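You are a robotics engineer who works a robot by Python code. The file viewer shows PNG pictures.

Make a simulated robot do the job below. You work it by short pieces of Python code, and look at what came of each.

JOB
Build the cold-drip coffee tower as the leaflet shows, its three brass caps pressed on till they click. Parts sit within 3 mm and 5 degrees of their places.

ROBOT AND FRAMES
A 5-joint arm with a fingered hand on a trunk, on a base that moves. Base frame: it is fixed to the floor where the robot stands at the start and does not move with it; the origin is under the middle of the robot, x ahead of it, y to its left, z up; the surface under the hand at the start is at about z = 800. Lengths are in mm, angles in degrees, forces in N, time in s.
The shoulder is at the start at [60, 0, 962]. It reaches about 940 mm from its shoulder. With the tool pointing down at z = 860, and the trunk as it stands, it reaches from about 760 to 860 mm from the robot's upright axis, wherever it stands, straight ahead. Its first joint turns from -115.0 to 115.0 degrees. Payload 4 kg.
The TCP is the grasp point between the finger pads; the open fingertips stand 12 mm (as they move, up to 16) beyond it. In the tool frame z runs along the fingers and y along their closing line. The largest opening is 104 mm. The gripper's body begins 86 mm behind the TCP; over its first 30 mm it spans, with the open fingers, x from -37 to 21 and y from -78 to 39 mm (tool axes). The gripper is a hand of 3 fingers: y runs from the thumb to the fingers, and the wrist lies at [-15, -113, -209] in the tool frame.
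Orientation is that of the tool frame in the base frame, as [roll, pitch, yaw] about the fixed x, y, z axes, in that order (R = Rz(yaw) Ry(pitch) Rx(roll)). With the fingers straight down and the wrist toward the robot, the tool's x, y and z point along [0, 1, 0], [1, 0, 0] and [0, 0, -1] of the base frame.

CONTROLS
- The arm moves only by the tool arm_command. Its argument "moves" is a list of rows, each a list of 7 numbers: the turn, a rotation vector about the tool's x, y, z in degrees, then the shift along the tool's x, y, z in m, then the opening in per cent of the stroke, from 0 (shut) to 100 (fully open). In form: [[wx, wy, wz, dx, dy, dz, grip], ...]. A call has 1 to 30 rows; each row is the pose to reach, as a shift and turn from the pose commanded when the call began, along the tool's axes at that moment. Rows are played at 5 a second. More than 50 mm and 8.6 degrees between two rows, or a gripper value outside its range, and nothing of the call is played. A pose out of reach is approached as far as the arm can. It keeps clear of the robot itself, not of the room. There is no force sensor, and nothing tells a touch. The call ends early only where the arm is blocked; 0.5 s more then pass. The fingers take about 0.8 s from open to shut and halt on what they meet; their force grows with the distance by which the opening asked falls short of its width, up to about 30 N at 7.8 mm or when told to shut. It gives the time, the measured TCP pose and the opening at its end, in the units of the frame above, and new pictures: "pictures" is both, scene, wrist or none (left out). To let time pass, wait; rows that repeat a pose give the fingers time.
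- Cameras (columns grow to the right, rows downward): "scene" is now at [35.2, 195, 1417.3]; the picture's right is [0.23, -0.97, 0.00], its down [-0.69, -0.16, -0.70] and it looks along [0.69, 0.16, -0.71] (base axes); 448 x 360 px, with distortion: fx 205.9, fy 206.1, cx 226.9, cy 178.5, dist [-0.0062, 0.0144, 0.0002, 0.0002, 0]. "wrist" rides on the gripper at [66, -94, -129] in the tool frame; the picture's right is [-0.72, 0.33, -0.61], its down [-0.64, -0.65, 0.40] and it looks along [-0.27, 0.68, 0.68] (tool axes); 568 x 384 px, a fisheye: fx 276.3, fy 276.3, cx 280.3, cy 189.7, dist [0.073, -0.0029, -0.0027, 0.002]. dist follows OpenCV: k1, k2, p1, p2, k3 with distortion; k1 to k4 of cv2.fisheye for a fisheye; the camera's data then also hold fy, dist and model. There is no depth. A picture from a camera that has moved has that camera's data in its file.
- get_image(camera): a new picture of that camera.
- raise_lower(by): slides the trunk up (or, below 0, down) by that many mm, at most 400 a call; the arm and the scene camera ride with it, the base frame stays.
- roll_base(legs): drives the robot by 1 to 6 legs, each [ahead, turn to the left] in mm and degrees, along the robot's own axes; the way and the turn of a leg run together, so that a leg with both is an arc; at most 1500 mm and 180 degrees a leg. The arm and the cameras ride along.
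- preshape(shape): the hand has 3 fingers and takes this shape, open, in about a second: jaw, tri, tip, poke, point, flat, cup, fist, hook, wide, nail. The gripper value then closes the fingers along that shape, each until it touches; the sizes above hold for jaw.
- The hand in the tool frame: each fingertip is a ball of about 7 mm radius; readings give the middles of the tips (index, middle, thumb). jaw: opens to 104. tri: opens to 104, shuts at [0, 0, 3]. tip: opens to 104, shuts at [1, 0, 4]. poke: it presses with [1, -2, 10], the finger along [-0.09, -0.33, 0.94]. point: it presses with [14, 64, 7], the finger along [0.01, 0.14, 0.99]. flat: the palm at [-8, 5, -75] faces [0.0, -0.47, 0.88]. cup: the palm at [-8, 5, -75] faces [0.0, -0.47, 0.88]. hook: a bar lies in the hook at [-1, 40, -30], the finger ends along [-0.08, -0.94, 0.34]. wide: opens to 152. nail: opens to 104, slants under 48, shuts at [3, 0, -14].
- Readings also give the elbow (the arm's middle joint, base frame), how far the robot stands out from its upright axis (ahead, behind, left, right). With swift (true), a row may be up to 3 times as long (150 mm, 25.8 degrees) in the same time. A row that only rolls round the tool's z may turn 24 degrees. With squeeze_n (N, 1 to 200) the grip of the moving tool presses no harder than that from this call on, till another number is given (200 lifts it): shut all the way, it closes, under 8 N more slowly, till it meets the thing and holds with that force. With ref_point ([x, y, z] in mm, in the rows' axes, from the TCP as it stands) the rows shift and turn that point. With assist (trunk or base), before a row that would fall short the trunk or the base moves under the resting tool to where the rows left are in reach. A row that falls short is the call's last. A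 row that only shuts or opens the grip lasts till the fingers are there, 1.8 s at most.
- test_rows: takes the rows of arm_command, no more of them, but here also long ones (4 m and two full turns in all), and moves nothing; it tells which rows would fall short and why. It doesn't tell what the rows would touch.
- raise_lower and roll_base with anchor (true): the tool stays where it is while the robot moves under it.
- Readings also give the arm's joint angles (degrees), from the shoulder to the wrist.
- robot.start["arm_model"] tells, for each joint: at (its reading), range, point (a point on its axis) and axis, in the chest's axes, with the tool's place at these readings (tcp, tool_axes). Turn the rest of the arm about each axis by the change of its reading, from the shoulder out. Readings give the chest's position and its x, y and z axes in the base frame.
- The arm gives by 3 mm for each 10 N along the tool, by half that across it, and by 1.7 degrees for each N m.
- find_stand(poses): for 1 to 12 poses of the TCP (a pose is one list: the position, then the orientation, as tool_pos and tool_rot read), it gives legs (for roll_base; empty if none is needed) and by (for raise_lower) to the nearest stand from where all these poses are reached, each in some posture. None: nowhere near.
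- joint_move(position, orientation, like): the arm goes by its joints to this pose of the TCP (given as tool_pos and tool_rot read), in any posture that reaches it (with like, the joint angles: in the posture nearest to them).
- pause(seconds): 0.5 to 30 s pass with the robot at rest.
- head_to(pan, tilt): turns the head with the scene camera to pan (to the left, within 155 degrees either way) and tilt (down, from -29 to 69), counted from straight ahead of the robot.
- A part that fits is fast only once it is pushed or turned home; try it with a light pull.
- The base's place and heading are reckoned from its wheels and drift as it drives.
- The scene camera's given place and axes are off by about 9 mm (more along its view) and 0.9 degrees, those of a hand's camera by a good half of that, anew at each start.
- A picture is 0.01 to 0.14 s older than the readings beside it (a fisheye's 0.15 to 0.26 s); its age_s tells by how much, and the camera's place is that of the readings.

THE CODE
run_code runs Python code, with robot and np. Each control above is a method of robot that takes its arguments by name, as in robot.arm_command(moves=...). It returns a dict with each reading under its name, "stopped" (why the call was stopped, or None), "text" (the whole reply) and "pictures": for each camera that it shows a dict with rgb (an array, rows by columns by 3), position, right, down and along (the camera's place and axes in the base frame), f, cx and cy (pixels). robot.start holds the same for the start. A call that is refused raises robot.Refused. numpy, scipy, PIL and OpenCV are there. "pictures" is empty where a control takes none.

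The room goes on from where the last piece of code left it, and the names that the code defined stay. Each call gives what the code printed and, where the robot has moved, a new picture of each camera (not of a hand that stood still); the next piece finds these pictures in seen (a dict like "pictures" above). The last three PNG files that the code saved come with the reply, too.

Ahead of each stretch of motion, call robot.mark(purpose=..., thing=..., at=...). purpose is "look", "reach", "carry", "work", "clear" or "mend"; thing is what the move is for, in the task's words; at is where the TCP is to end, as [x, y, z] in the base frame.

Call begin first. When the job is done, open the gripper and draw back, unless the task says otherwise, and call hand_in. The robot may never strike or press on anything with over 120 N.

Request:
begin()

```text
The code runs in /workdir/runs/start0.
time_s: 0.0
tool_pos: [683.0, 2.0, 1019.7]
tool_rot: [179.9, 0.6, 89.6]
finger_gap: 103.6
shape: jaw
fingertips: [[5.5, 58.4, 4.1], [-11.2, 59.3, 4.4], [-0.4, -59.0, 1.8]]
joint angles: [1.1, 20.8, 0.0, 81.2, 0.0, 41.0, -0.9]
elbow: [216.8, -4.5, 1267.1]
trunk travel left (down, up): [-475.0, 515.0]
robot x, y, heading: [-1.0, 1.8, -0.2]
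stands out: [760.0, 286.0, 326.0, 326.0]
chest position: [1.5, 0.3, 961.8]
chest axes: [[1.0, 0.0, 0.0], [0.0, 1.0, -0.0001], [0.0, 0.0001, 1.0]]
head pan, tilt: [13.1, 45.3]
at 0 s; pictures: scene, wrist
```

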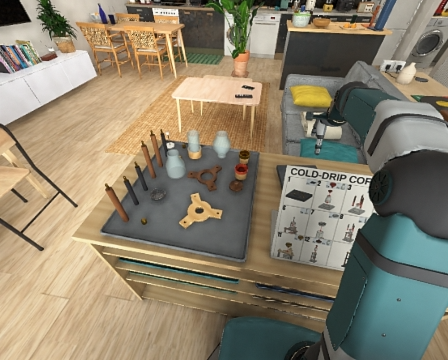

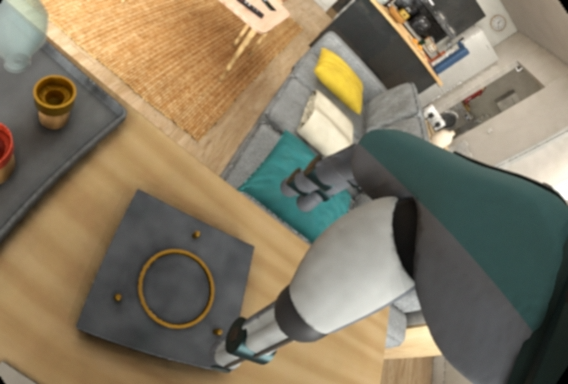

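```python
import numpy as np, cv2, json, os
from PIL import Image
st = robot.start
for k,v in st.items():
    if k not in ('pictures','text'): print(k, v)
for c,p in st['pictures'].items():
    print(c, {k:v for k,v in p.items() if k!='rgb'})
def save(img, name, s=3, crop=None):
    a = img if crop is None else img[crop[1]:crop[3], crop[0]:crop[2]]
    a = cv2.resize(a, None, fx=s, fy=s, interpolation=cv2.INTER_CUBIC)
    Image.fromarray(a).save(name)
save(st['pictures']['scene']['rgb'],'a.png',5,(70,110,290,270))
save(st['pictures']['scene']['rgb'],'b.png',8,(260,150,390,280))
print(os.getcwd(), os.listdir('.'))
```

```text
stopped None
time_s 0.0
tool_pos [683.0, 2.0, 1019.7]
tool_rot [179.9, 0.6, 89.6]
finger_gap 103.6
shape jaw
fingertips [[5.5, 58.4, 4.1], [-11.2, 59.3, 4.4], [-0.4, -59.0, 1.8]]
joint angles [1.1, 20.8, 0.0, 81.2, 0.0, 41.0, -0.9]
elbow [216.8, -4.5, 1267.1]
trunk travel left (down, up) [-475.0, 515.0]
robot x, y, heading [-1.0, 1.8, -0.2]
stands out [760.0, 286.0, 326.0, 326.0]
chest position [1.5, 0.3, 961.8]
chest axes [[1.0, 0.0, 0.0], [0.0, 1.0, -0.0001], [0.0, 0.0001, 1.0]]
head pan, tilt [13.1, 45.3]
arm_model {'at': [1.13, 20.81, 0.0, 81.18, 0.0, 41.01, -0.92], 'range': [[-112.0, 112.0], [-18.0, 155.0], [0.0, 0.0], [2.0, 147.0], [0.0, 0.0], [-115.0, 115.0], [-172.0, 172.0]], 'point': [[60.0, -0.1, -99.9], [60.0, -0.1, 0.1], [96.1, -0.8, 95.2], [215.4, -3.2, 304.0], [334.2, -5.5, 317.0], [570.0, -10.1, 266.9], [612.1, -11.0, 211.0]], 'axis': [[0.0, 0.0001, -1.0], [0.0197, 0.9998, 0.0001], [0.0, 0.0, 0.0], [0.0197, 0.9998, 0.0001], [0.0, 0.0, 0.0], [0.0197, 0.9998, 0.0001], [0.6018, -0.0118, -0.7986]], 'slides': [False, False, False, False, False, False, False], 'tcp': [683.6, 2.2, 57.6], 'tool_axes': [[0.0069, 0.9999, -0.0096], [1.0, -0.0069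, 0.0], [0.0, -0.0096, -1.0]]}
scene {'position': array([  35.2,  195. , 1417.3]), 'right': array([ 2.273e-01, -9.738e-01,  1.000e-04]), 'down': array([-0.6922, -0.1616, -0.7034]), 'along': array([ 0.685 ,  0.1598, -0.7108]), 'f': 205.9, 'cx': 226.9, 'cy': 178.5, 'fy': 206.1, 'dist': array([-0.0062,  0.0144,  0.0002,  0.0002,  0.    ]), 'model': 'radial', 'age_s': 0.075}
wrist {'position': array([ 590. ,   70.3, 1147.7]), 'right': array([ 0.3214, -0.7157,  0.6201]), 'down': array([-0.6568, -0.6402, -0.3985]), 'along': array([ 0.6821, -0.2792, -0.6757]), 'f': 276.3, 'cx': 280.3, 'cy': 189.7, 'fy': 276.3, 'dist': array([ 0.073 , -0.0029, -0.0027,  0.002 ]), 'model': 'fisheye', 'age_s': 0.226}
/workdir/runs/start0 ['now.json', '.link', '.new', 'a.png', '.mark', '.shown', 'printed.txt', 'pics', 'b.png']
at 0 s; pictures: a.png, b.png
```

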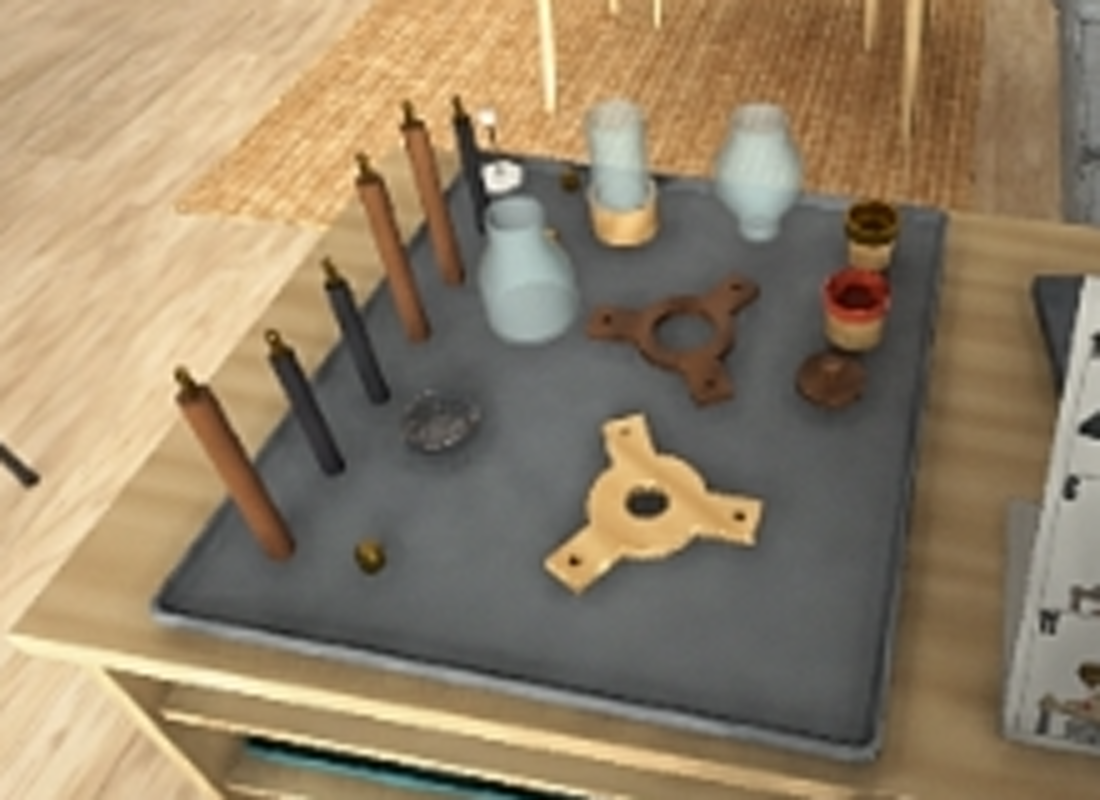

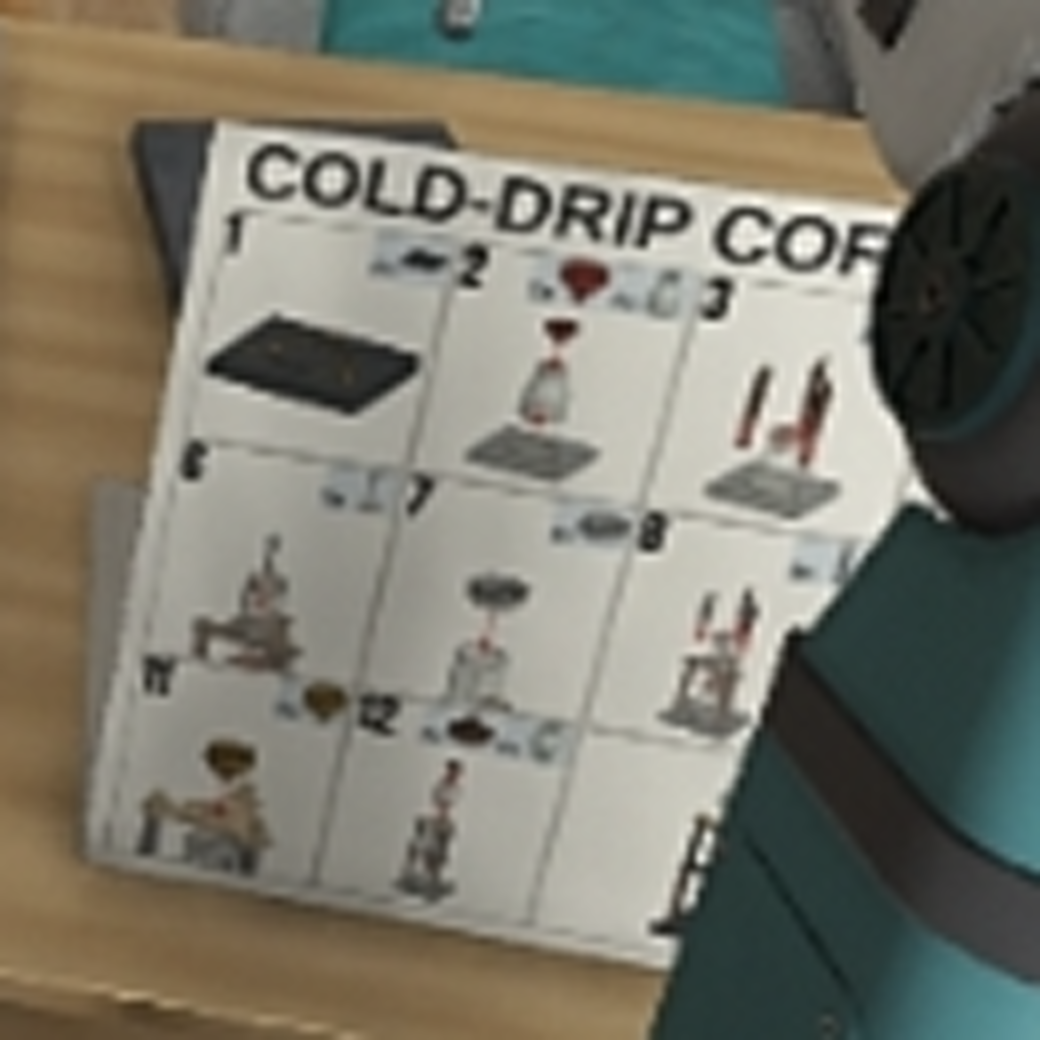

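```python
from scipy.spatial.transform import Rotation as Rot
from scipy.optimize import least_squares
def Rrpy(r): return Rot.from_euler('xyz', r, degrees=True).as_matrix()
def rpy(R): return Rot.from_matrix(R).as_euler('xyz', degrees=True)
def camR(p):
    M=np.array([p['right'],p['down'],p['along']]).T
    u,s,vt=np.linalg.svd(M); return u@vt
def Kmat(p): return np.array([[p['f'],0,p['cx']],[0,p['fy'],p['cy']],[0,0,1.]])
def rays_cam(p, uv):
    uv=np.asarray(uv,float).reshape(-1,2)
    if p['model']=='fisheye':
        x=(uv[:,0]-p['cx'])/p['f']; y=(uv[:,1]-p['cy'])/p['fy']
        td=np.hypot(x,y); k=p['dist']; t=td.copy()
        for _ in range(20):
            f=t*(1+k[0]*t**2+k[1]*t**4+k[2]*t**6+k[3]*t**8)-td
            t-=f/(1+3*k[0]*t**2+5*k[1]*t**4+7*k[2]*t**6+9*k[3]*t**8)
        s=np.sin(t)/np.maximum(td,1e-9)
        return np.stack([x*s,y*s,np.cos(t)],1)
    n=cv2.undistortPoints(uv.reshape(-1,1,2),Kmat(p),np.array(p['dist'])).reshape(-1,2)
    d=np.c_[n,np.ones(len(n))]; return d/np.linalg.norm(d,axis=1,keepdims=True)
def rays(p,uv): return rays_cam(p,uv)@camR(p).T
def proj_cam(p,c):
    if p['model']=='fisheye':
        r=np.hypot(c[:,0],c[:,1]); t=np.arctan2(r,c[:,2]); k=p['dist']
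        td=t*(1+k[0]*t**2+k[1]*t**4+k[2]*t**6+k[3]*t**8); s=td/np.maximum(r,1e-9)
        return np.stack([p['cx']+p['f']*c[:,0]*s,p['cy']+p['fy']*c[:,1]*s],1)
    x=c[:,0]/c[:,2]; y=c[:,1]/c[:,2]; r2=x*x+y*y; k1,k2,p1,p2,k3=p['dist']
    g=1+k1*r2+k2*r2**2+k3*r2**3
    xd=x*g+2*p1*x*y+p2*(r2+2*x*x); yd=y*g+p1*(r2+2*y*y)+2*p2*x*y
    return np.stack([p['cx']+p['f']*xd,p['cy']+p['fy']*yd],1)
def proj(p,P):
    P=np.asarray(P,float).reshape(-1,3)
    return proj_cam(p,(P-p['position'])@camR(p))
def onz(p,uv,z):
    d=rays(p,uv); t=(z-p['position'][2])/d[:,2]
    return p['position']+d*t[:,None]
S0=st['pictures']['scene']; W0=st['pictures']['wrist']
np.set_printoptions(precision=2,suppress=True,linewidth=160)
def A(u,v): return (70+(u+.5)/5-.5,110+(v+.5)/5-.5)
for n,uv in dict(trayNL=(152,608),trayNR=(878,755),trayFR=(945,212),trayFL=(478,152),post1=(280,552),post2=(333,468),post3=(378,398),post4=(418,336),post5=(453,278),post6=(482,232),cap1=(370,560),cap2=(570,185),carafe=(532,318),shelfL=(647,503),shelfD=(683,330),lid=(830,383),red=(853,338),amber=(868,262),tank=(758,230),cyl=(625,232),disc=(440,428),white=(500,178),tableNL=(10,638)).items():
    print(n,onz(S0,A(*uv),803)[0])
def B(u,v): return (260+(u+.5)/8-.5,150+(v+.5)/8-.5)
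print('leaf BL',onz(S0,B(85,858),803),onz(S0,B(668,965),803))
for z in (850,900,950,1000): print(z,onz(S0,B(220,122),z))
print('base',onz(W0,[(138,190),(254,246),(79,327),(176,288),(197,234),(118,297),(219,331)],815))
print('far edge',onz(S0,[B(0,20),B(860,120)],800))
```

```text
trayNL [288.98 690.76 803.  ]
trayNR [301.33 200.48 803.  ]
trayFR [836.37 225.34 803.  ]
trayFL [826.51 706.19 803.  ]
post1 [347.66 632.2  803.  ]
post2 [422.85 635.18 803.  ]
post3 [494.51 637.34 803.  ]
post4 [566.11 639.37 803.  ]
post5 [640.85 643.63 803.  ]
post6 [707.03 646.25 803.  ]
cap1 [356.05 567.51 803.  ]
cap2 [794.92 592.78 803.  ]
carafe [608.6  553.99 803.  ]
shelfL [446.   395.22 803.  ]
shelfD [624.06 422.87 803.  ]
lid [592.55 288.86 803.  ]
red [647.49 280.16 803.  ]
amber [747.06 284.78 803.  ]
tank [768.92 393.8  803.  ]
cyl [737.6  515.02 803.  ]
disc [477.09 574.78 803.  ]
white [789.97 665.33 803.  ]
tableNL [249.13 766.42 803.  ]
leaf BL [[330.18 128.17 803.  ]] [[338.68 -81.59 803.  ]]
850 [[716.46  97.54 850.  ]]
900 [[656.42 106.13 900.  ]]
950 [[596.37 114.72 950.  ]]
1000 [[ 536.33  123.31 1000.  ]]
base [[754.28 108.26 815.  ]
 [799.72 -68.97 815.  ]
 [583.97  65.43 815.  ]
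 [682.42  -1.63 815.  ]
 [758.61  12.44 815.  ]
 [634.61  49.07 815.  ]
 [665.77 -76.7  815.  ]]
far edge [[ 840.85  220.9   800.  ]
 [ 860.4  -262.76  800.  ]]
at 0 s; pictures: none, as the robot has not moved
```

```python
AM=st['arm_model']; JI=[0,1,3,5,6]
q0=np.array(AM['at']); JP=np.array(AM['point']); JA=np.array(AM['axis']); JR=np.array(AM['range'])
def fk_chest(q5, pts=False):
    R=np.eye(3); t=np.zeros(3); out=[]
    for k,j in enumerate(JI):
        a=JA[j]/np.linalg.norm(JA[j]); Rj=Rot.from_rotvec(a*np.radians(q5[k]-q0[j])).as_matrix()
        out.append(R@JP[j]+t)
        t=t+R@(JP[j]-Rj@JP[j]); R=R@Rj
    Rt=R@np.array(AM['tool_axes']).T
    u,s,vt=np.linalg.svd(Rt); Rt=u@vt
    p=R@np.array(AM['tcp'])+t
    return (p,Rt,out) if pts else (p,Rt)
print(fk_chest(q0[JI]))
Rt0=fk_chest(q0[JI])[1]
print('roll axis in tool',Rt0.T@JA[6],'point',Rt0.T@(JP[6]-np.array(AM['tcp'])),'wrist pitch pt',Rt0.T@(JP[5]-np.array(AM['tcp'])))
def ik_chest(p,zdir,seed=None):
    seed=q0[JI] if seed is None else seed
    def f(q):
        pp,R=fk_chest(q); return np.r_[pp-p,200*(R[:,2]-zdir)]
    r=least_squares(f,seed,bounds=(JR[JI,0],JR[JI,1]))
    return r.x,np.abs(r.fun).max()
for z in (-350,-250,-150,-100,0,100,200,300):
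    s=''
    for x in range(300,950,50):
        q,e=ik_chest(np.array([x,0,z]),np.array([0,0,-1.]))
        s+= f' {x}:{"ok" if e<1 else "--"}({q[1]:.0f},{q[2]:.0f},{q[3]:.0f})' if e<1 else ''
    print(z,s)
print(robot.test_rows(moves=[[0,0,0,0,-0.25,-0.1,100]])['text'])
print(robot.find_stand(poses=[[682,0,860,180,0,90]])['text'])
```

```text
(array([683.6,   2.2,  57.6]), array([[ 0.01,  1.  , -0.  ],
       [ 1.  , -0.01, -0.01],
       [-0.01,  0.  , -1.  ]]))
roll axis in tool [0.  0.6 0.8] point [ -15.17  -71.4  -153.26] wrist pitch pt [ -15.09 -113.51 -209.17]
-350  450:ok(45,140,-41) 500:ok(46,131,-34) 550:ok(48,122,-27) 600:ok(51,112,-20) 650:ok(54,102,-13) 700:ok(59,90,-6) 750:ok(65,76,2) 800:ok(73,59,12) 850:ok(87,29,27)
-250  450:ok(23,145,-25) 500:ok(27,136,-20) 550:ok(31,127,-14) 600:ok(35,117,-9) 650:ok(41,106,-3) 700:ok(46,94,3) 750:ok(53,81,10) 800:ok(61,64,18) 850:ok(73,40,30)
-150  450:ok(3,145,-4) 500:ok(9,136,-2) 550:ok(16,126,1) 600:ok(22,116,5) 650:ok(29,105,9) 700:ok(36,94,14) 750:ok(43,80,20) 800:ok(52,64,27) 850:ok(65,39,39)
-100  450:ok(-5,142,6) 500:ok(3,133,7) 550:ok(10,124,9) 600:ok(17,114,12) 650:ok(24,103,16) 700:ok(31,92,20) 750:ok(39,78,26) 800:ok(49,61,33) 850:ok(63,34,45)
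0  450:ok(-16,133,26) 500:ok(-7,125,25) 550:ok(1,116,26) 600:ok(9,107,27) 650:ok(17,96,30) 700:ok(25,84,34) 750:ok(35,69,39) 800:ok(46,50,47)
100  500:ok(-11,112,42) 550:ok(-3,104,42) 600:ok(6,94,43) 650:ok(14,83,45) 700:ok(24,70,49) 750:ok(35,53,55) 800:ok(57,12,73)
200  500:ok(-10,95,58) 550:ok(-2,87,58) 600:ok(7,77,59) 650:ok(17,64,62) 700:ok(28,47,68)
300  450:ok(-13,80,75) 500:ok(-4,72,75) 550:ok(5,62,76) 600:ok(15,48,79) 650:ok(34,18,91)
would fall short: row 1 (row 1: joint 2 at its end (1 is at the shoulder); short by 30.0 mm and 0.0 degrees; the last pose is in reach with the trunk moved by -150.0 mm; with assist the robot looks for a place from which the rows are in reach)
fingertips at the last pose, as now bent (base frame): [[492.0, 11.0, 1116.0], [493.0, -7.0, 1116.0], [375.0, 5.0, 1117.0]]
legs: [[0.0, -15.0]]
by: 0.0
at 0 s; pictures: scene, wrist
```

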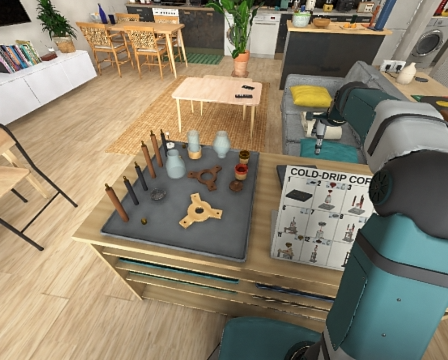

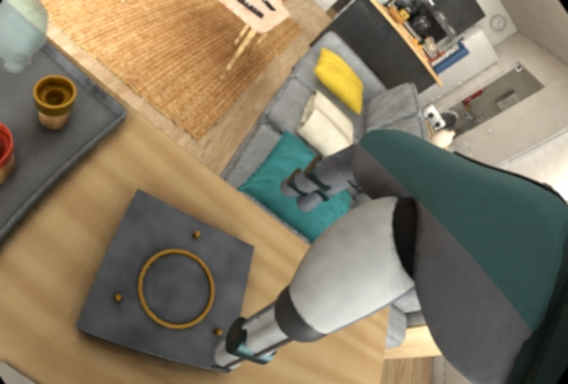

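```python
cur=dict(st)
def T_of(r): return np.array(r['tool_pos'],float), Rrpy(r['tool_rot'])
def chest(r): return np.array(r['chest position'],float), np.array(r['chest axes'],float).T
def ik(p,zdir=(0,0,-1),r=None,seed=None):
    r=r or cur; c,C=chest(r)
    q,e=ik_chest(C.T@(np.array(p,float)-c),C.T@np.array(zdir,float),seed)
    pp,R=fk_chest(q)
    return q,e,C@R
def row(p,R,g,p0,R0):
    return list(np.degrees(Rot.from_matrix(R0.T@R).as_rotvec()))+list(R0.T@(np.array(p)-p0)/1000)+[g]
p0,R0=T_of(cur)
for P in [(682,0,860),(600,0,860),(500,0,860),(608,554,900),(447,395,830),(790,665,830),(348,632,900)]:
    q,e,R=ik(P)
    print(P,q,e,rpy(R)); print('   ',robot.test_rows(moves=[row(P,R,100,p0,R0)])['text'])
```

```text
(682, 0, 860) [ 1.42 28.55 96.48 17.98  0.  ] 9.99999993922529e-07 [180.     0.    88.58]
    every row is in reach
fingertips at the last pose, as now bent (base frame): [[740.0, 5.0, 857.0], [741.0, -12.0, 856.0], [623.0, 2.0, 858.0]]
(600, 0, 860) [  1.64  16.86 114.57  11.58   0.  ] 9.999999717180685e-07 [-180.      0.     88.36]
    every row is in reach
fingertips at the last pose, as now bent (base frame): [[658.0, 5.0, 857.0], [659.0, -12.0, 856.0], [541.0, 2.0, 858.0]]
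(500, 0, 860) [  2.01   2.53 133.66   6.81   0.  ] 1.0000000161269895e-06 [-180.     -0.     87.99]
    every row is in reach
fingertips at the last pose, as now bent (base frame): [[558.0, 4.0, 857.0], [559.0, -13.0, 856.0], [441.0, 2.0, 858.0]]
(608, 554, 900) [-44.26  58.11  37.96  46.94   0.  ] 9.999999717180685e-07 [180.    -0.   134.26]
    every row is in reach
fingertips at the last pose, as now bent (base frame): [[646.0, 599.0, 897.0], [658.0, 588.0, 896.0], [566.0, 513.0, 898.0]]
(447, 395, 830) [-44.11  21.78 113.14   8.08   0.  ] 9.999999717180685e-07 [180.   -0.  134.1]
    every row is in reach
fingertips at the last pose, as now bent (base frame): [[485.0, 440.0, 827.0], [497.0, 429.0, 826.0], [405.0, 354.0, 829.0]]
(790, 665, 830) [-41.29  82.56  12.3   25.34   2.64] 75.48154900859913 [157.21  -2.28 129.96]
    would fall short: row 1 (row 1: the arm is stretched; short by 176.0 mm and 11.0 degrees; no clear posture reaches the last pose from here; with assist the robot looks for a place from which the rows are in reach)
fingertips at the last pose, as now bent (base frame): [[829.0, 705.0, 850.0], [841.0, 692.0, 849.0], [748.0, 632.0, 806.0]]
(348, 632, 900) [-64.35  37.75  74.25  31.01   0.  ] 9.999999717180685e-07 [-180.      0.    154.35]
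    every row is in reach
fingertips at the last pose, as now bent (base frame): [[368.0, 687.0, 898.0], [384.0, 681.0, 897.0], [323.0, 579.0, 899.0]]
at 0 s; pictures: scene, wrist
```

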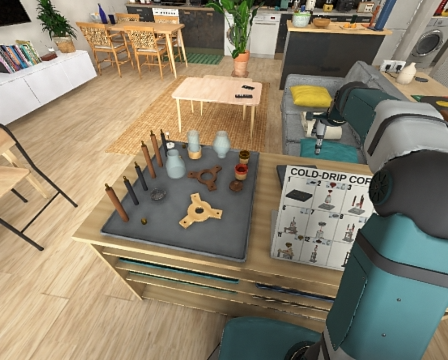

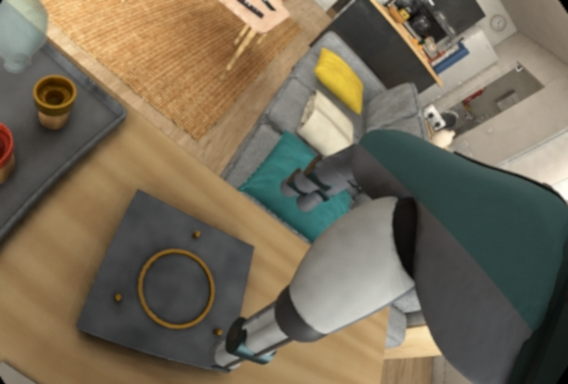

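```python
LOG=[]
def keep(r,tag):
    global cur
    if 'tool_pos' in r: cur=r
    LOG.append((tag,r)); return r
keep(st,'start')
robot.mark(purpose='look',thing='floor around the robot',at=[683,2,1020])
r1=keep(robot.head_to(pan=35,tilt=69),'h1')
r2=keep(robot.head_to(pan=150,tilt=60),'h2')
save(r1['pictures']['scene']['rgb'],'a.png',2); save(r2['pictures']['scene']['rgb'],'b.png',2)
print(r1['text']); print({k:v for k,v in r2['pictures']['scene'].items() if k!='rgb'})
```

```text
time_s: 1.3
tool_pos: [683.1, 2.0, 1019.7]
tool_rot: [179.9, 0.6, 89.6]
finger_gap: 103.6
shape: jaw
fingertips: [[5.5, 58.4, 4.1], [-11.2, 59.3, 4.4], [-0.4, -59.0, 1.8]]
joint angles: [1.1, 20.8, 0.0, 81.2, 0.0, 41.0, -0.9]
elbow: [216.8, -4.5, 1267.1]
trunk travel left (down, up): [-475.0, 515.0]
robot x, y, heading: [-1.0, 1.8, -0.2]
stands out: [760.0, 286.0, 326.0, 326.0]
chest position: [1.5, 0.3, 961.8]
chest axes: [[1.0, 0.0, 0.0], [0.0, 1.0, -0.0001], [0.0, 0.0001, 1.0]]
head pan, tilt: [35.0, 68.8]
{'position': array([-127.2,  212. , 1395.5]), 'right': array([ 0.5 ,  0.87, -0.  ]), 'down': array([ 0.75, -0.43, -0.5 ]), 'along': array([-0.43,  0.25, -0.87]), 'f': 205.9, 'cx': 226.9, 'cy': 178.5, 'fy': 206.1, 'dist': array([-0.01,  0.01,  0.  ,  0.  ,  0.  ]), 'model': 'radial', 'age_s': 0.097}
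at 4 s; pictures: scene, wrist, a.png, b.png
```

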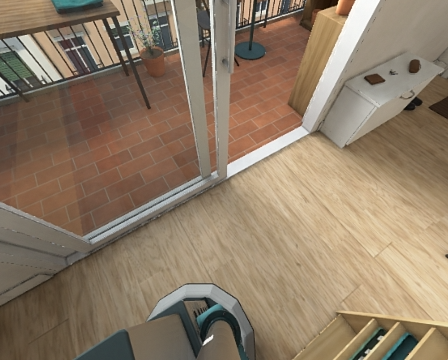

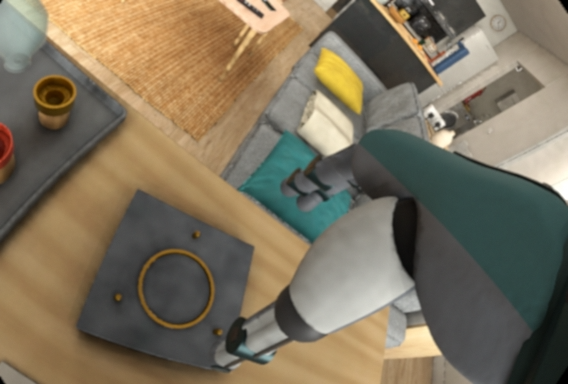

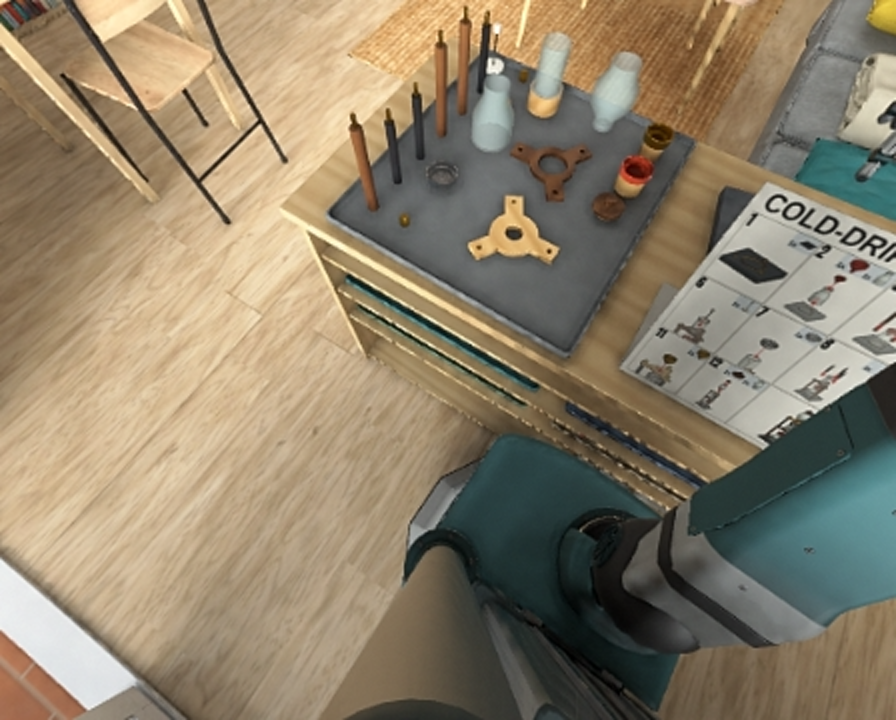

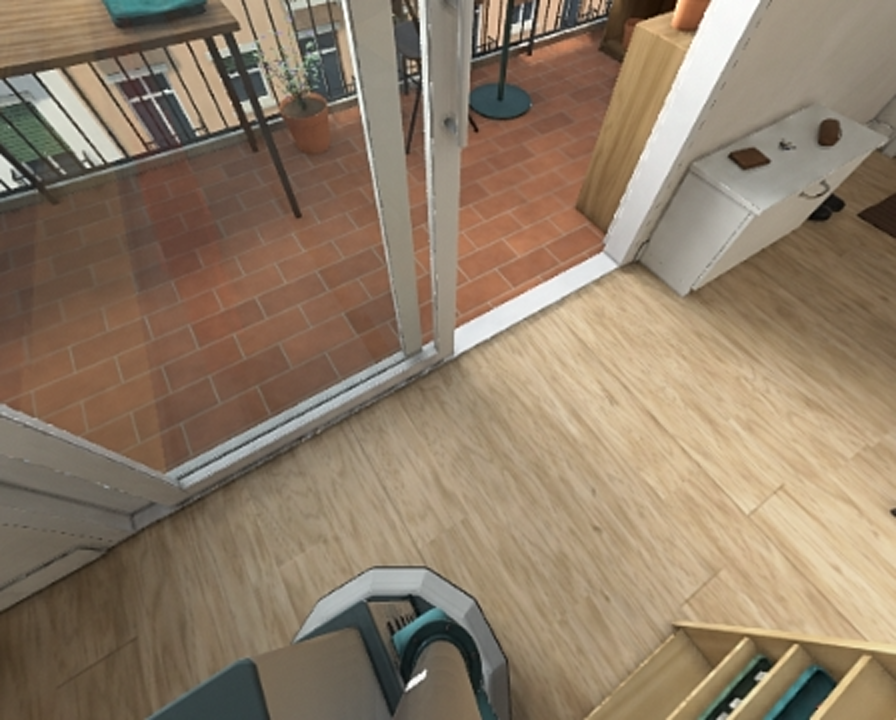

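```python
S1=r1['pictures']['scene']; S2=r2['pictures']['scene']
def H(*uvs,s=2): return [((u+.5)/s-.5,(v+.5)/s-.5) for u,v in uvs]
print('wall',onz(S2,H((0,610),(190,505),(450,365),(630,262)),0))
print('table foot',onz(S1,H((365,355),(495,435)),0))
print('table top',onz(S1,H((283,210),(330,240),(620,410),(700,462)),800))
for z in (100,150,200,250,300):
    print(z,'base outline',onz(S1,H((405,570),(410,520),(440,480),(480,458)),z)[:,:2].round().tolist(), onz(S2,H((295,640),(320,600),(375,567),(425,567),(470,592),(505,650),(510,700)),z)[:,:2].round().tolist())
for z in (700,750,800,850):
    print(z,'teal',onz(S1,H((500,437),(525,437),(660,510),(440,525),(660,708)),z)[:,:2].round().tolist())
print('holes L',onz(S0,[A(625,432),A(739,516),A(574,561)],812)); print('holes D',onz(S0,[A(605,320),A(737,286),A(711,384)],812))
def tri(views):
    Am=np.zeros((3,3)); b=np.zeros(3)
    for p,uv in views:
        d=rays(p,uv)[0]; M=np.eye(3)-np.outer(d,d); Am+=M; b+=M@p['position']
    return np.linalg.solve(Am,b)
print(S1['position'])
for z in (1000,1030,1060,1090): print(z,onz(S0,B(220,122),z),onz(S1,H((768,183)),z))
```

```text
wall [[-753.58 -917.6     0.  ]
 [-775.28 -403.32    0.  ]
 [-803.6   583.07    0.  ]
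 [-858.5  1550.48    0.  ]]
table foot [[255.67 787.66   0.  ]
 [282.68 245.65   0.  ]]
table top [[233.74 748.01 800.  ]
 [233.04 637.55 800.  ]
 [249.46  96.11 800.  ]
 [246.59 -27.8  800.  ]]
100 base outline [[-198.0, 244.0], [-87.0, 311.0], [54.0, 305.0], [177.0, 242.0]] [[-248.0, -197.0], [-300.0, -109.0], [-298.0, 53.0], [-228.0, 175.0], [-112.0, 253.0], [43.0, 264.0], [132.0, 220.0]]
150 base outline [[-190.0, 243.0], [-84.0, 307.0], [52.0, 301.0], [169.0, 241.0]] [[-243.0, -181.0], [-293.0, -97.0], [-291.0, 59.0], [-224.0, 176.0], [-113.0, 251.0], [37.0, 262.0], [122.0, 219.0]]
200 base outline [[-183.0, 241.0], [-80.0, 303.0], [49.0, 297.0], [162.0, 240.0]] [[-239.0, -165.0], [-286.0, -84.0], [-285.0, 65.0], [-220.0, 178.0], [-114.0, 250.0], [30.0, 260.0], [112.0, 219.0]]
250 base outline [[-176.0, 240.0], [-77.0, 299.0], [47.0, 294.0], [155.0, 239.0]] [[-234.0, -149.0], [-280.0, -72.0], [-278.0, 71.0], [-216.0, 179.0], [-114.0, 248.0], [23.0, 258.0], [102.0, 219.0]]
300 base outline [[-168.0, 239.0], [-74.0, 295.0], [44.0, 290.0], [148.0, 237.0]] [[-229.0, -134.0], [-273.0, -59.0], [-272.0, 78.0], [-212.0, 181.0], [-115.0, 247.0], [17.0, 256.0], [92.0, 219.0]]
700 teal [[138.0, 219.0], [162.0, 185.0], [186.0, -46.0], [-29.0, 221.0], [-42.0, -149.0]]
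750 teal [[127.0, 218.0], [149.0, 187.0], [171.0, -28.0], [-27.0, 221.0], [-40.0, -123.0]]
800 teal [[117.0, 218.0], [137.0, 189.0], [157.0, -9.0], [-26.0, 220.0], [-37.0, -97.0]]
850 teal [[106.0, 217.0], [125.0, 190.0], [143.0, 10.0], [-24.0, 219.0], [-35.0, -70.0]]
holes L [[499.1  429.79 812.  ]
 [444.13 325.04 812.  ]
 [382.45 425.48 812.  ]]
holes D [[611.98 487.49 812.  ]
 [678.84 389.72 812.  ]
 [561.76 379.63 812.  ]]
[  -7.1  209.7 1383.8]
1000 [[ 536.33  123.31 1000.  ]] [[ 511.72  116.87 1000.  ]]
1030 [[ 500.3   128.46 1030.  ]] [[ 471.16  124.13 1030.  ]]
1060 [[ 464.28  133.62 1060.  ]] [[ 430.61  131.38 1060.  ]]
1090 [[ 428.25  138.77 1090.  ]] [[ 390.06  138.64 1090.  ]]
at 4 s; pictures: none, as the robot has not moved
```

```python
print(r2['stands out'])
robot.mark(purpose='look',thing='leaflet',at=[212,-197,1150])
r=keep(robot.head_to(pan=35,tilt=42),'h3')
r=keep(robot.raise_lower(by=130),'up')
r=keep(robot.roll_base(legs=[[-400,-24]]),'back')
print(r['text'])
def snap(tag):
    out={}
    for c in ('scene','wrist'):
        g=robot.get_image(camera=c); out[c]=g['pictures'][c]
    PIC[tag]=dict(out,r=cur); return out['scene'],out['wrist']
PIC={}
S3,W3=snap('back')
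save(W3['rgb'],'a.png',3,(0,0,380,384)); save(S3['rgb'],'b.png',3)
```

```text
[760.0, 286.0, 326.0, 326.0]
time_s: 10.8
tool_pos: [249.5, -183.7, 1148.7]
tool_rot: [179.9, 0.5, 66.8]
finger_gap: 103.6
shape: jaw
fingertips: [[5.5, 58.4, 4.1], [-11.2, 59.3, 4.4], [-0.4, -59.0, 1.8]]
joint angles: [1.1, 20.8, 0.0, 81.1, 0.0, 41.1, -0.9]
elbow: [-184.0, -8.7, 1396.5]
trunk travel left (down, up): [-605.0, 385.0]
robot x, y, heading: [-380.3, 78.9, -22.9]
stands out: [759.0, 286.0, 326.0, 326.0]
chest position: [-381.6, 77.2, 1091.6]
chest axes: [[0.922, -0.3872, 0.0004], [0.3872, 0.922, -0.0001], [-0.0003, 0.0002, 1.0]]
head pan, tilt: [35.1, 42.1]
at 11 s; pictures: scene, wrist, a.png, b.png
```

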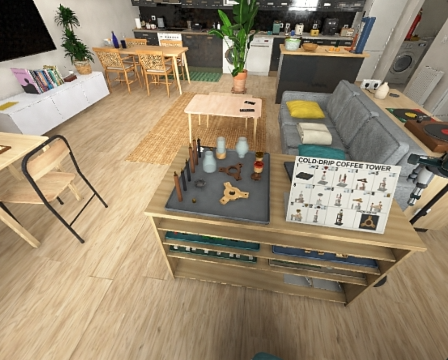

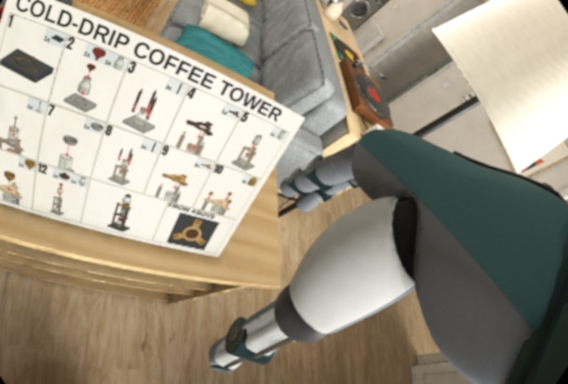

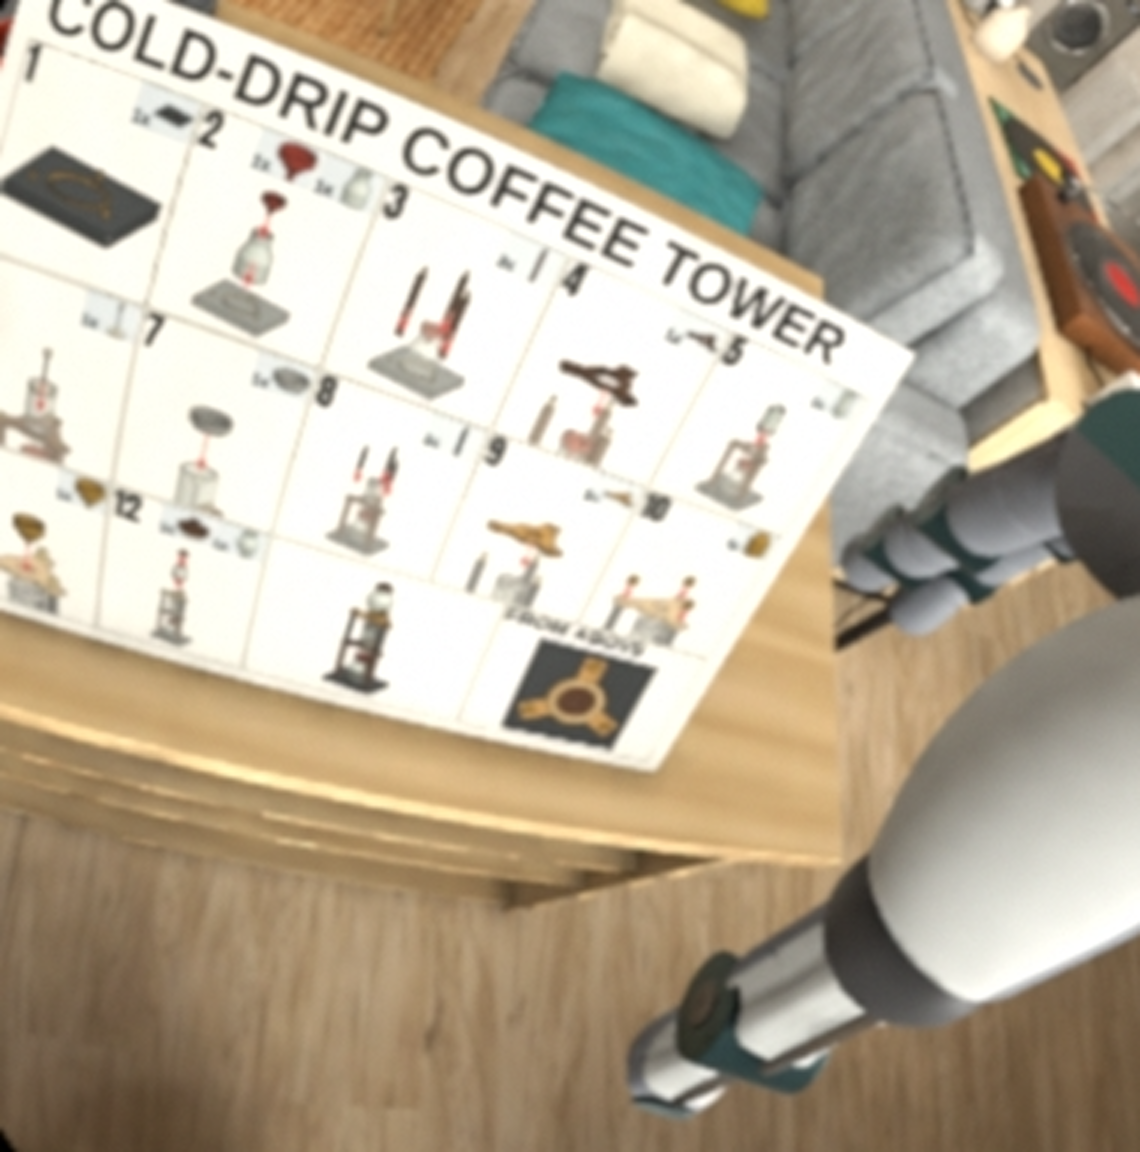

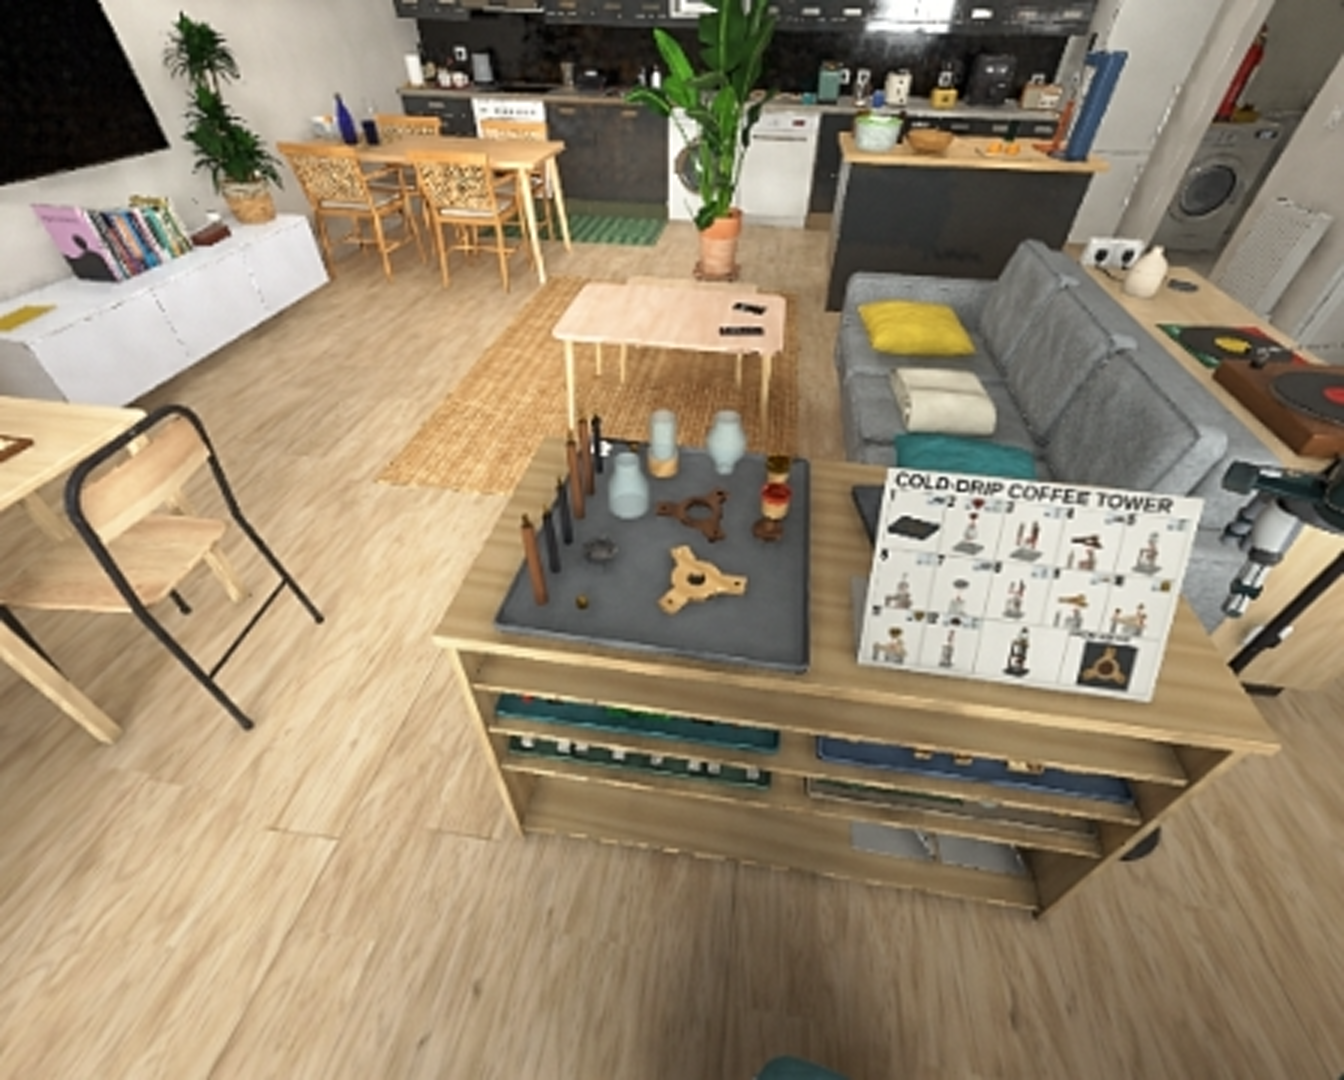

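```python
def H3(u,v): return ((u+.5)/3-.5,(v+.5)/3-.5)
TR=tri([(W3,H3(916,355)),(S3,H3(1203,499))]); BR=tri([(W3,H3(655,770)),(S3,H3(1150,700))])
TL=tri([(S0,B(220,122)),(S3,H3(889,467)),(S1,H((768,183))[0])]); BL=tri([(S0,B(85,858)),(S3,H3(858,661))])
print(TL,TR,BL,BR, onz(W3,H3(655,770),803))
print('table front',onz(S3,[H3(436,640),H3(1278,749)],800), onz(W3,[H3(840,862),H3(400,810),H3(0,712)],800))
print('table foot',onz(S3,[H3(523,835),H3(1038,915)],0))
def avg_image(c,n=6):
    ims=[robot.get_image(camera=c)['pictures'][c] for _ in range(n)]
    p=dict(ims[-1]); p['rgb']=np.mean([i['rgb'].astype(np.float32) for i in ims],0).round().astype(np.uint8); return p
def rect(p,O,U,V,w,h,s):
    uu,vv=np.meshgrid(np.arange(int(w*s))/s,np.arange(int(h*s))/s)
    P=np.array(O)+uu[...,None]*np.array(U)+vv[...,None]*np.array(V)
    uv=proj(p,P.reshape(-1,3)).reshape(*uu.shape,2).astype(np.float32)
    return cv2.remap(p['rgb'],uv[...,0],uv[...,1],cv2.INTER_CUBIC)
W3a=avg_image('wrist')
U=(TR-TL)/np.linalg.norm(TR-TL); V=(BR-TR)/np.linalg.norm(BR-TR)
im=rect(W3a,TL-10*U-10*V,U,V,np.linalg.norm(TR-TL)+20,np.linalg.norm(BR-TR)+20,3.2)
Image.fromarray(im).save('a.png')
for n,a,b in [('post1 top',A(181,370),H3(525,515)),('post2 top',A(272,332),H3(547,507)),('post3 top',A(327,260),H3(559,479)),('post4 top',A(362,157),H3(571,432)),('carafe top',A(514,208),H3(626,458)),('cyl top',A(617,112),H3(663,415)),('tank top',A(762,115),H3(726,416)),('red top',A(857,290),H3(776,492)),('amber top',A(872,215),H3(778,462)),('Lcenter',A(647,503),H3(697,578))]:
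    print(n,tri([(S0,a),(S3,b)]))
```

```text
[ 508.82  130.   1017.62] [ 1812.27 -1168.02   169.24] [341.19 134.35 784.04] [ 364.12 -293.51  777.11] [[ 347.8  -302.54  803.  ]]
table front [[ 231.89  778.52  800.  ]
 [ 306.02 -390.09  800.  ]] [[ 312.63 -456.67  800.  ]
 [ 286.79 -152.07  800.  ]
 [ 273.3    64.98  800.  ]]
table foot [[ 264.23  796.54    0.  ]
 [ 350.18 -395.71    0.  ]]
post1 top [383.9  670.71 943.44]
post2 top [463.1  674.05 897.75]
post3 top [555.75 689.46 885.57]
post4 top [634.12 688.52 932.94]
carafe top [719.99 614.83 828.56]
cyl top [909.38 583.26 820.07]
tank top [1016.49  453.83  769.74]
red top [787.67 303.46 736.21]
amber top [957.95 313.79 696.31]
Lcenter [478.27 414.4  761.69]
at 11 s; pictures: none, as the robot has not moved
```

```python
p0,R0=T_of(cur)
CAMT=R0.T@(W3['position']-p0); CAMR=R0.T@camR(W3)
print(CAMT,CAMR)
def wcam(p,R):
    d=dict(W0); M=R@CAMR; d.update(position=np.array(p)+R@CAMT,right=M[:,0],down=M[:,1],along=M[:,2]); return d
# leaflet fit from W3 (rectangle with bottom on z=803)
def leaf(x):
    BRp=np.array([x[0],x[1],803.]); a,l,w,h=x[2:]
    U=np.array([np.sin(a),-np.cos(a),0]); up=np.array([np.cos(a)*np.cos(l),np.sin(a)*np.cos(l),np.sin(l)])
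    return BRp-w*U+h*up, BRp+h*up, BRp-w*U, BRp
def f(x):
    tl,tr,bl,br=leaf(x)
    return np.r_[(proj(W3,[tr,br])-[H3(916,355),H3(655,770)]).ravel(),0.5*(proj(S0,[tl,bl])-[B(220,122),B(85,858)]).ravel()]
s=least_squares(f,[348,-302,0.04,1.0,430,290]); print(s.x,s.fun); TL,TR,BL,BR=leaf(s.x); print(TL,TR,BL,BR)
U=(TR-TL)/np.linalg.norm(TR-TL); V=(BR-TR)/np.linalg.norm(BR-TR); LW=np.linalg.norm(TR-TL); LH=np.linalg.norm(BR-TR)
Image.fromarray(rect(W3a,TL-10*U-10*V,U,V,LW+20,LH+20,3.0)).save('a.png')
def fk(q,r=None):
    c,C=chest(r or cur); p,R=fk_chest(q); return c+C@p,C@R
qc=np.array(cur['joint angles'])[JI]
for dq in [(0,0,0,0,0),(-10,8,12,-35,0),(-12,8,16,-40,0),(-15,12,12,-45,0),(-12,10,14,-45,-20),(-12,10,14,-45,20)]:
    p,R=fk(qc+dq); c=wcam(p,R); n=np.cross(U,V)
    print(dq,p,c['position'],'dist',abs(n@(p-TL)).round(),abs(n@(c['position']-TL)).round(),proj(c,[TL+V*40,TR+V*40,BL,BR,(BL+BR)/2]).round().tolist())
```

```text
[  66.75  -92.73 -129.25] [[-0.72 -0.64 -0.27]
 [ 0.33 -0.65  0.68]
 [-0.61  0.4   0.68]]
[ 348.61 -302.39    0.06    1.04  429.47  301.67] [-0.17  0.48 -0.03 -0.42 -0.17 -1.76  0.21  1.3 ]
[ 473.73  135.54 1063.8 ] [ 499.94 -293.13 1063.8 ] [322.4  126.28 803.  ] [ 348.61 -302.39  803.  ]
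(0, 0, 0, 0, 0) [ 249.65 -185.14 1150.06] [ 191.08  -86.16 1278.63] dist 254.0 364.0 [[-1.0, 15.0], [290.0, 140.0], [-23.0, 193.0], [217.0, 256.0], [102.0, 230.0]]
(-10, 8, 12, -35, 0) [ 337.98  -95.22 1042.84] [ 233.9    -0.69 1142.8 ] dist 119.0 254.0 [[60.0, 3.0], [376.0, 225.0], [-42.0, 253.0], [271.0, 360.0], [135.0, 330.0]]
(-12, 8, 16, -40, 0) [ 334.32  -70.17 1023.72] [ 225.32   21.03 1121.5 ] dist 111.0 249.0 [[102.0, 0.0], [396.0, 231.0], [-23.0, 252.0], [290.0, 365.0], [159.0, 334.0]]
(-15, 12, 12, -45, 0) [ 372.69  -40.55 1024.54] [ 251.12   46.06 1111.01] dist 77.0 221.0 [[111.0, 34.0], [409.0, 273.0], [-31.0, 303.0], [302.0, 412.0], [168.0, 390.0]]
(-12, 10, 14, -45, -20) [ 353.45  -87.48 1029.46] [ 224.02    4.83 1096.41] dist 98.0 239.0 [[161.0, -43.0], [361.0, 288.0], [-70.0, 150.0], [211.0, 398.0], [83.0, 316.0]]
(-12, 10, 14, -45, 20) [ 363.62  -64.85 1037.93] [ 257.49   20.7  1143.65] dist 93.0 233.0 [[16.0, 107.0], [398.0, 206.0], [11.0, 386.0], [343.0, 367.0], [209.0, 391.0]]
at 11 s; pictures: a.png
```

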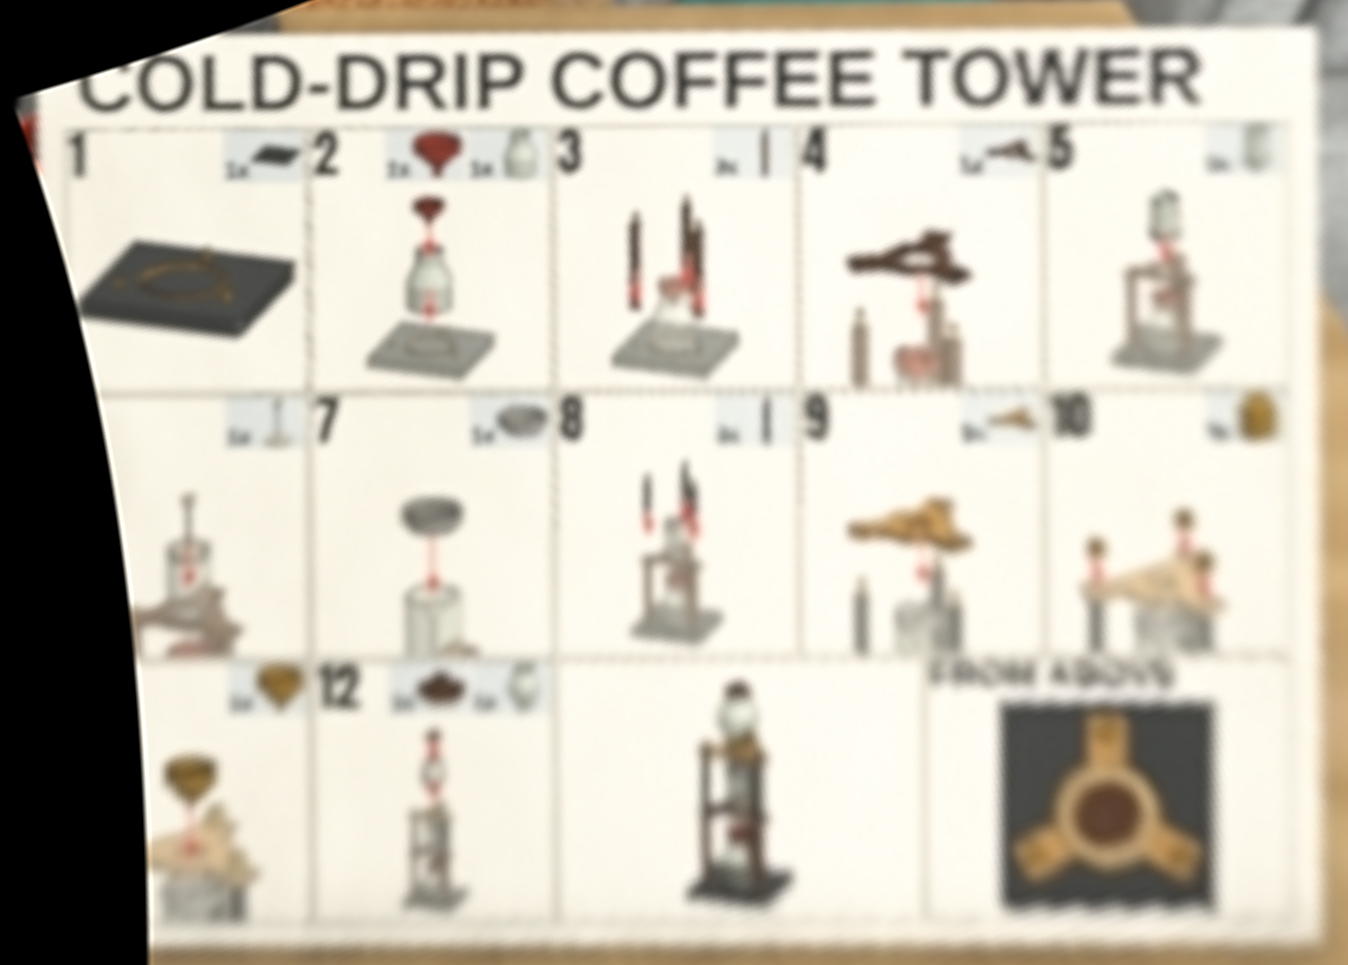

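```python
robot.mark(purpose='reach',thing='carafe',at=[600,585,1149])
x,y,h=cur['robot x, y, heading']
tx,ty,th=-34,335,21
ch=np.degrees(np.arctan2(ty-y,tx-x)); L=np.hypot(ty-y,tx-x); turn=2*(th-ch); h1=th-turn
L=L/np.sinc(turn/360)
print(h1-h,L,turn)
r=keep(robot.roll_base(legs=[[0,h1-h],[L,turn]]),'A1')
print(r['text'])
r=keep(robot.head_to(pan=-20,tilt=52),'h')
S4,W4=snap('A1')
save(W4['rgb'],'a.png',2.5); save(S4['rgb'],'b.png',3)
```

```text
74.8682362034015 435.9975558693199 -30.96823620340149
time_s: 16.9
tool_pos: [621.2, 529.6, 1149.6]
tool_rot: [-180.0, 0.5, 108.6]
finger_gap: 103.6
shape: jaw
fingertips: [[5.5, 58.4, 4.1], [-11.2, 59.3, 4.4], [-0.4, -59.0, 1.8]]
joint angles: [1.1, 20.8, 0.0, 81.1, 0.0, 41.1, -0.9]
elbow: [178.7, 372.6, 1396.2]
trunk travel left (down, up): [-605.0, 385.0]
robot x, y, heading: [-24.5, 304.8, 18.7]
stands out: [760.0, 286.0, 326.0, 326.0]
chest position: [-23.9, 306.2, 1092.2]
chest axes: [[0.9464, 0.323, -0.0005], [-0.323, 0.9464, 0.0], [0.0005, 0.0001, 1.0]]
head pan, tilt: [35.1, 42.1]
at 19 s; pictures: scene, wrist, a.png, b.png
```

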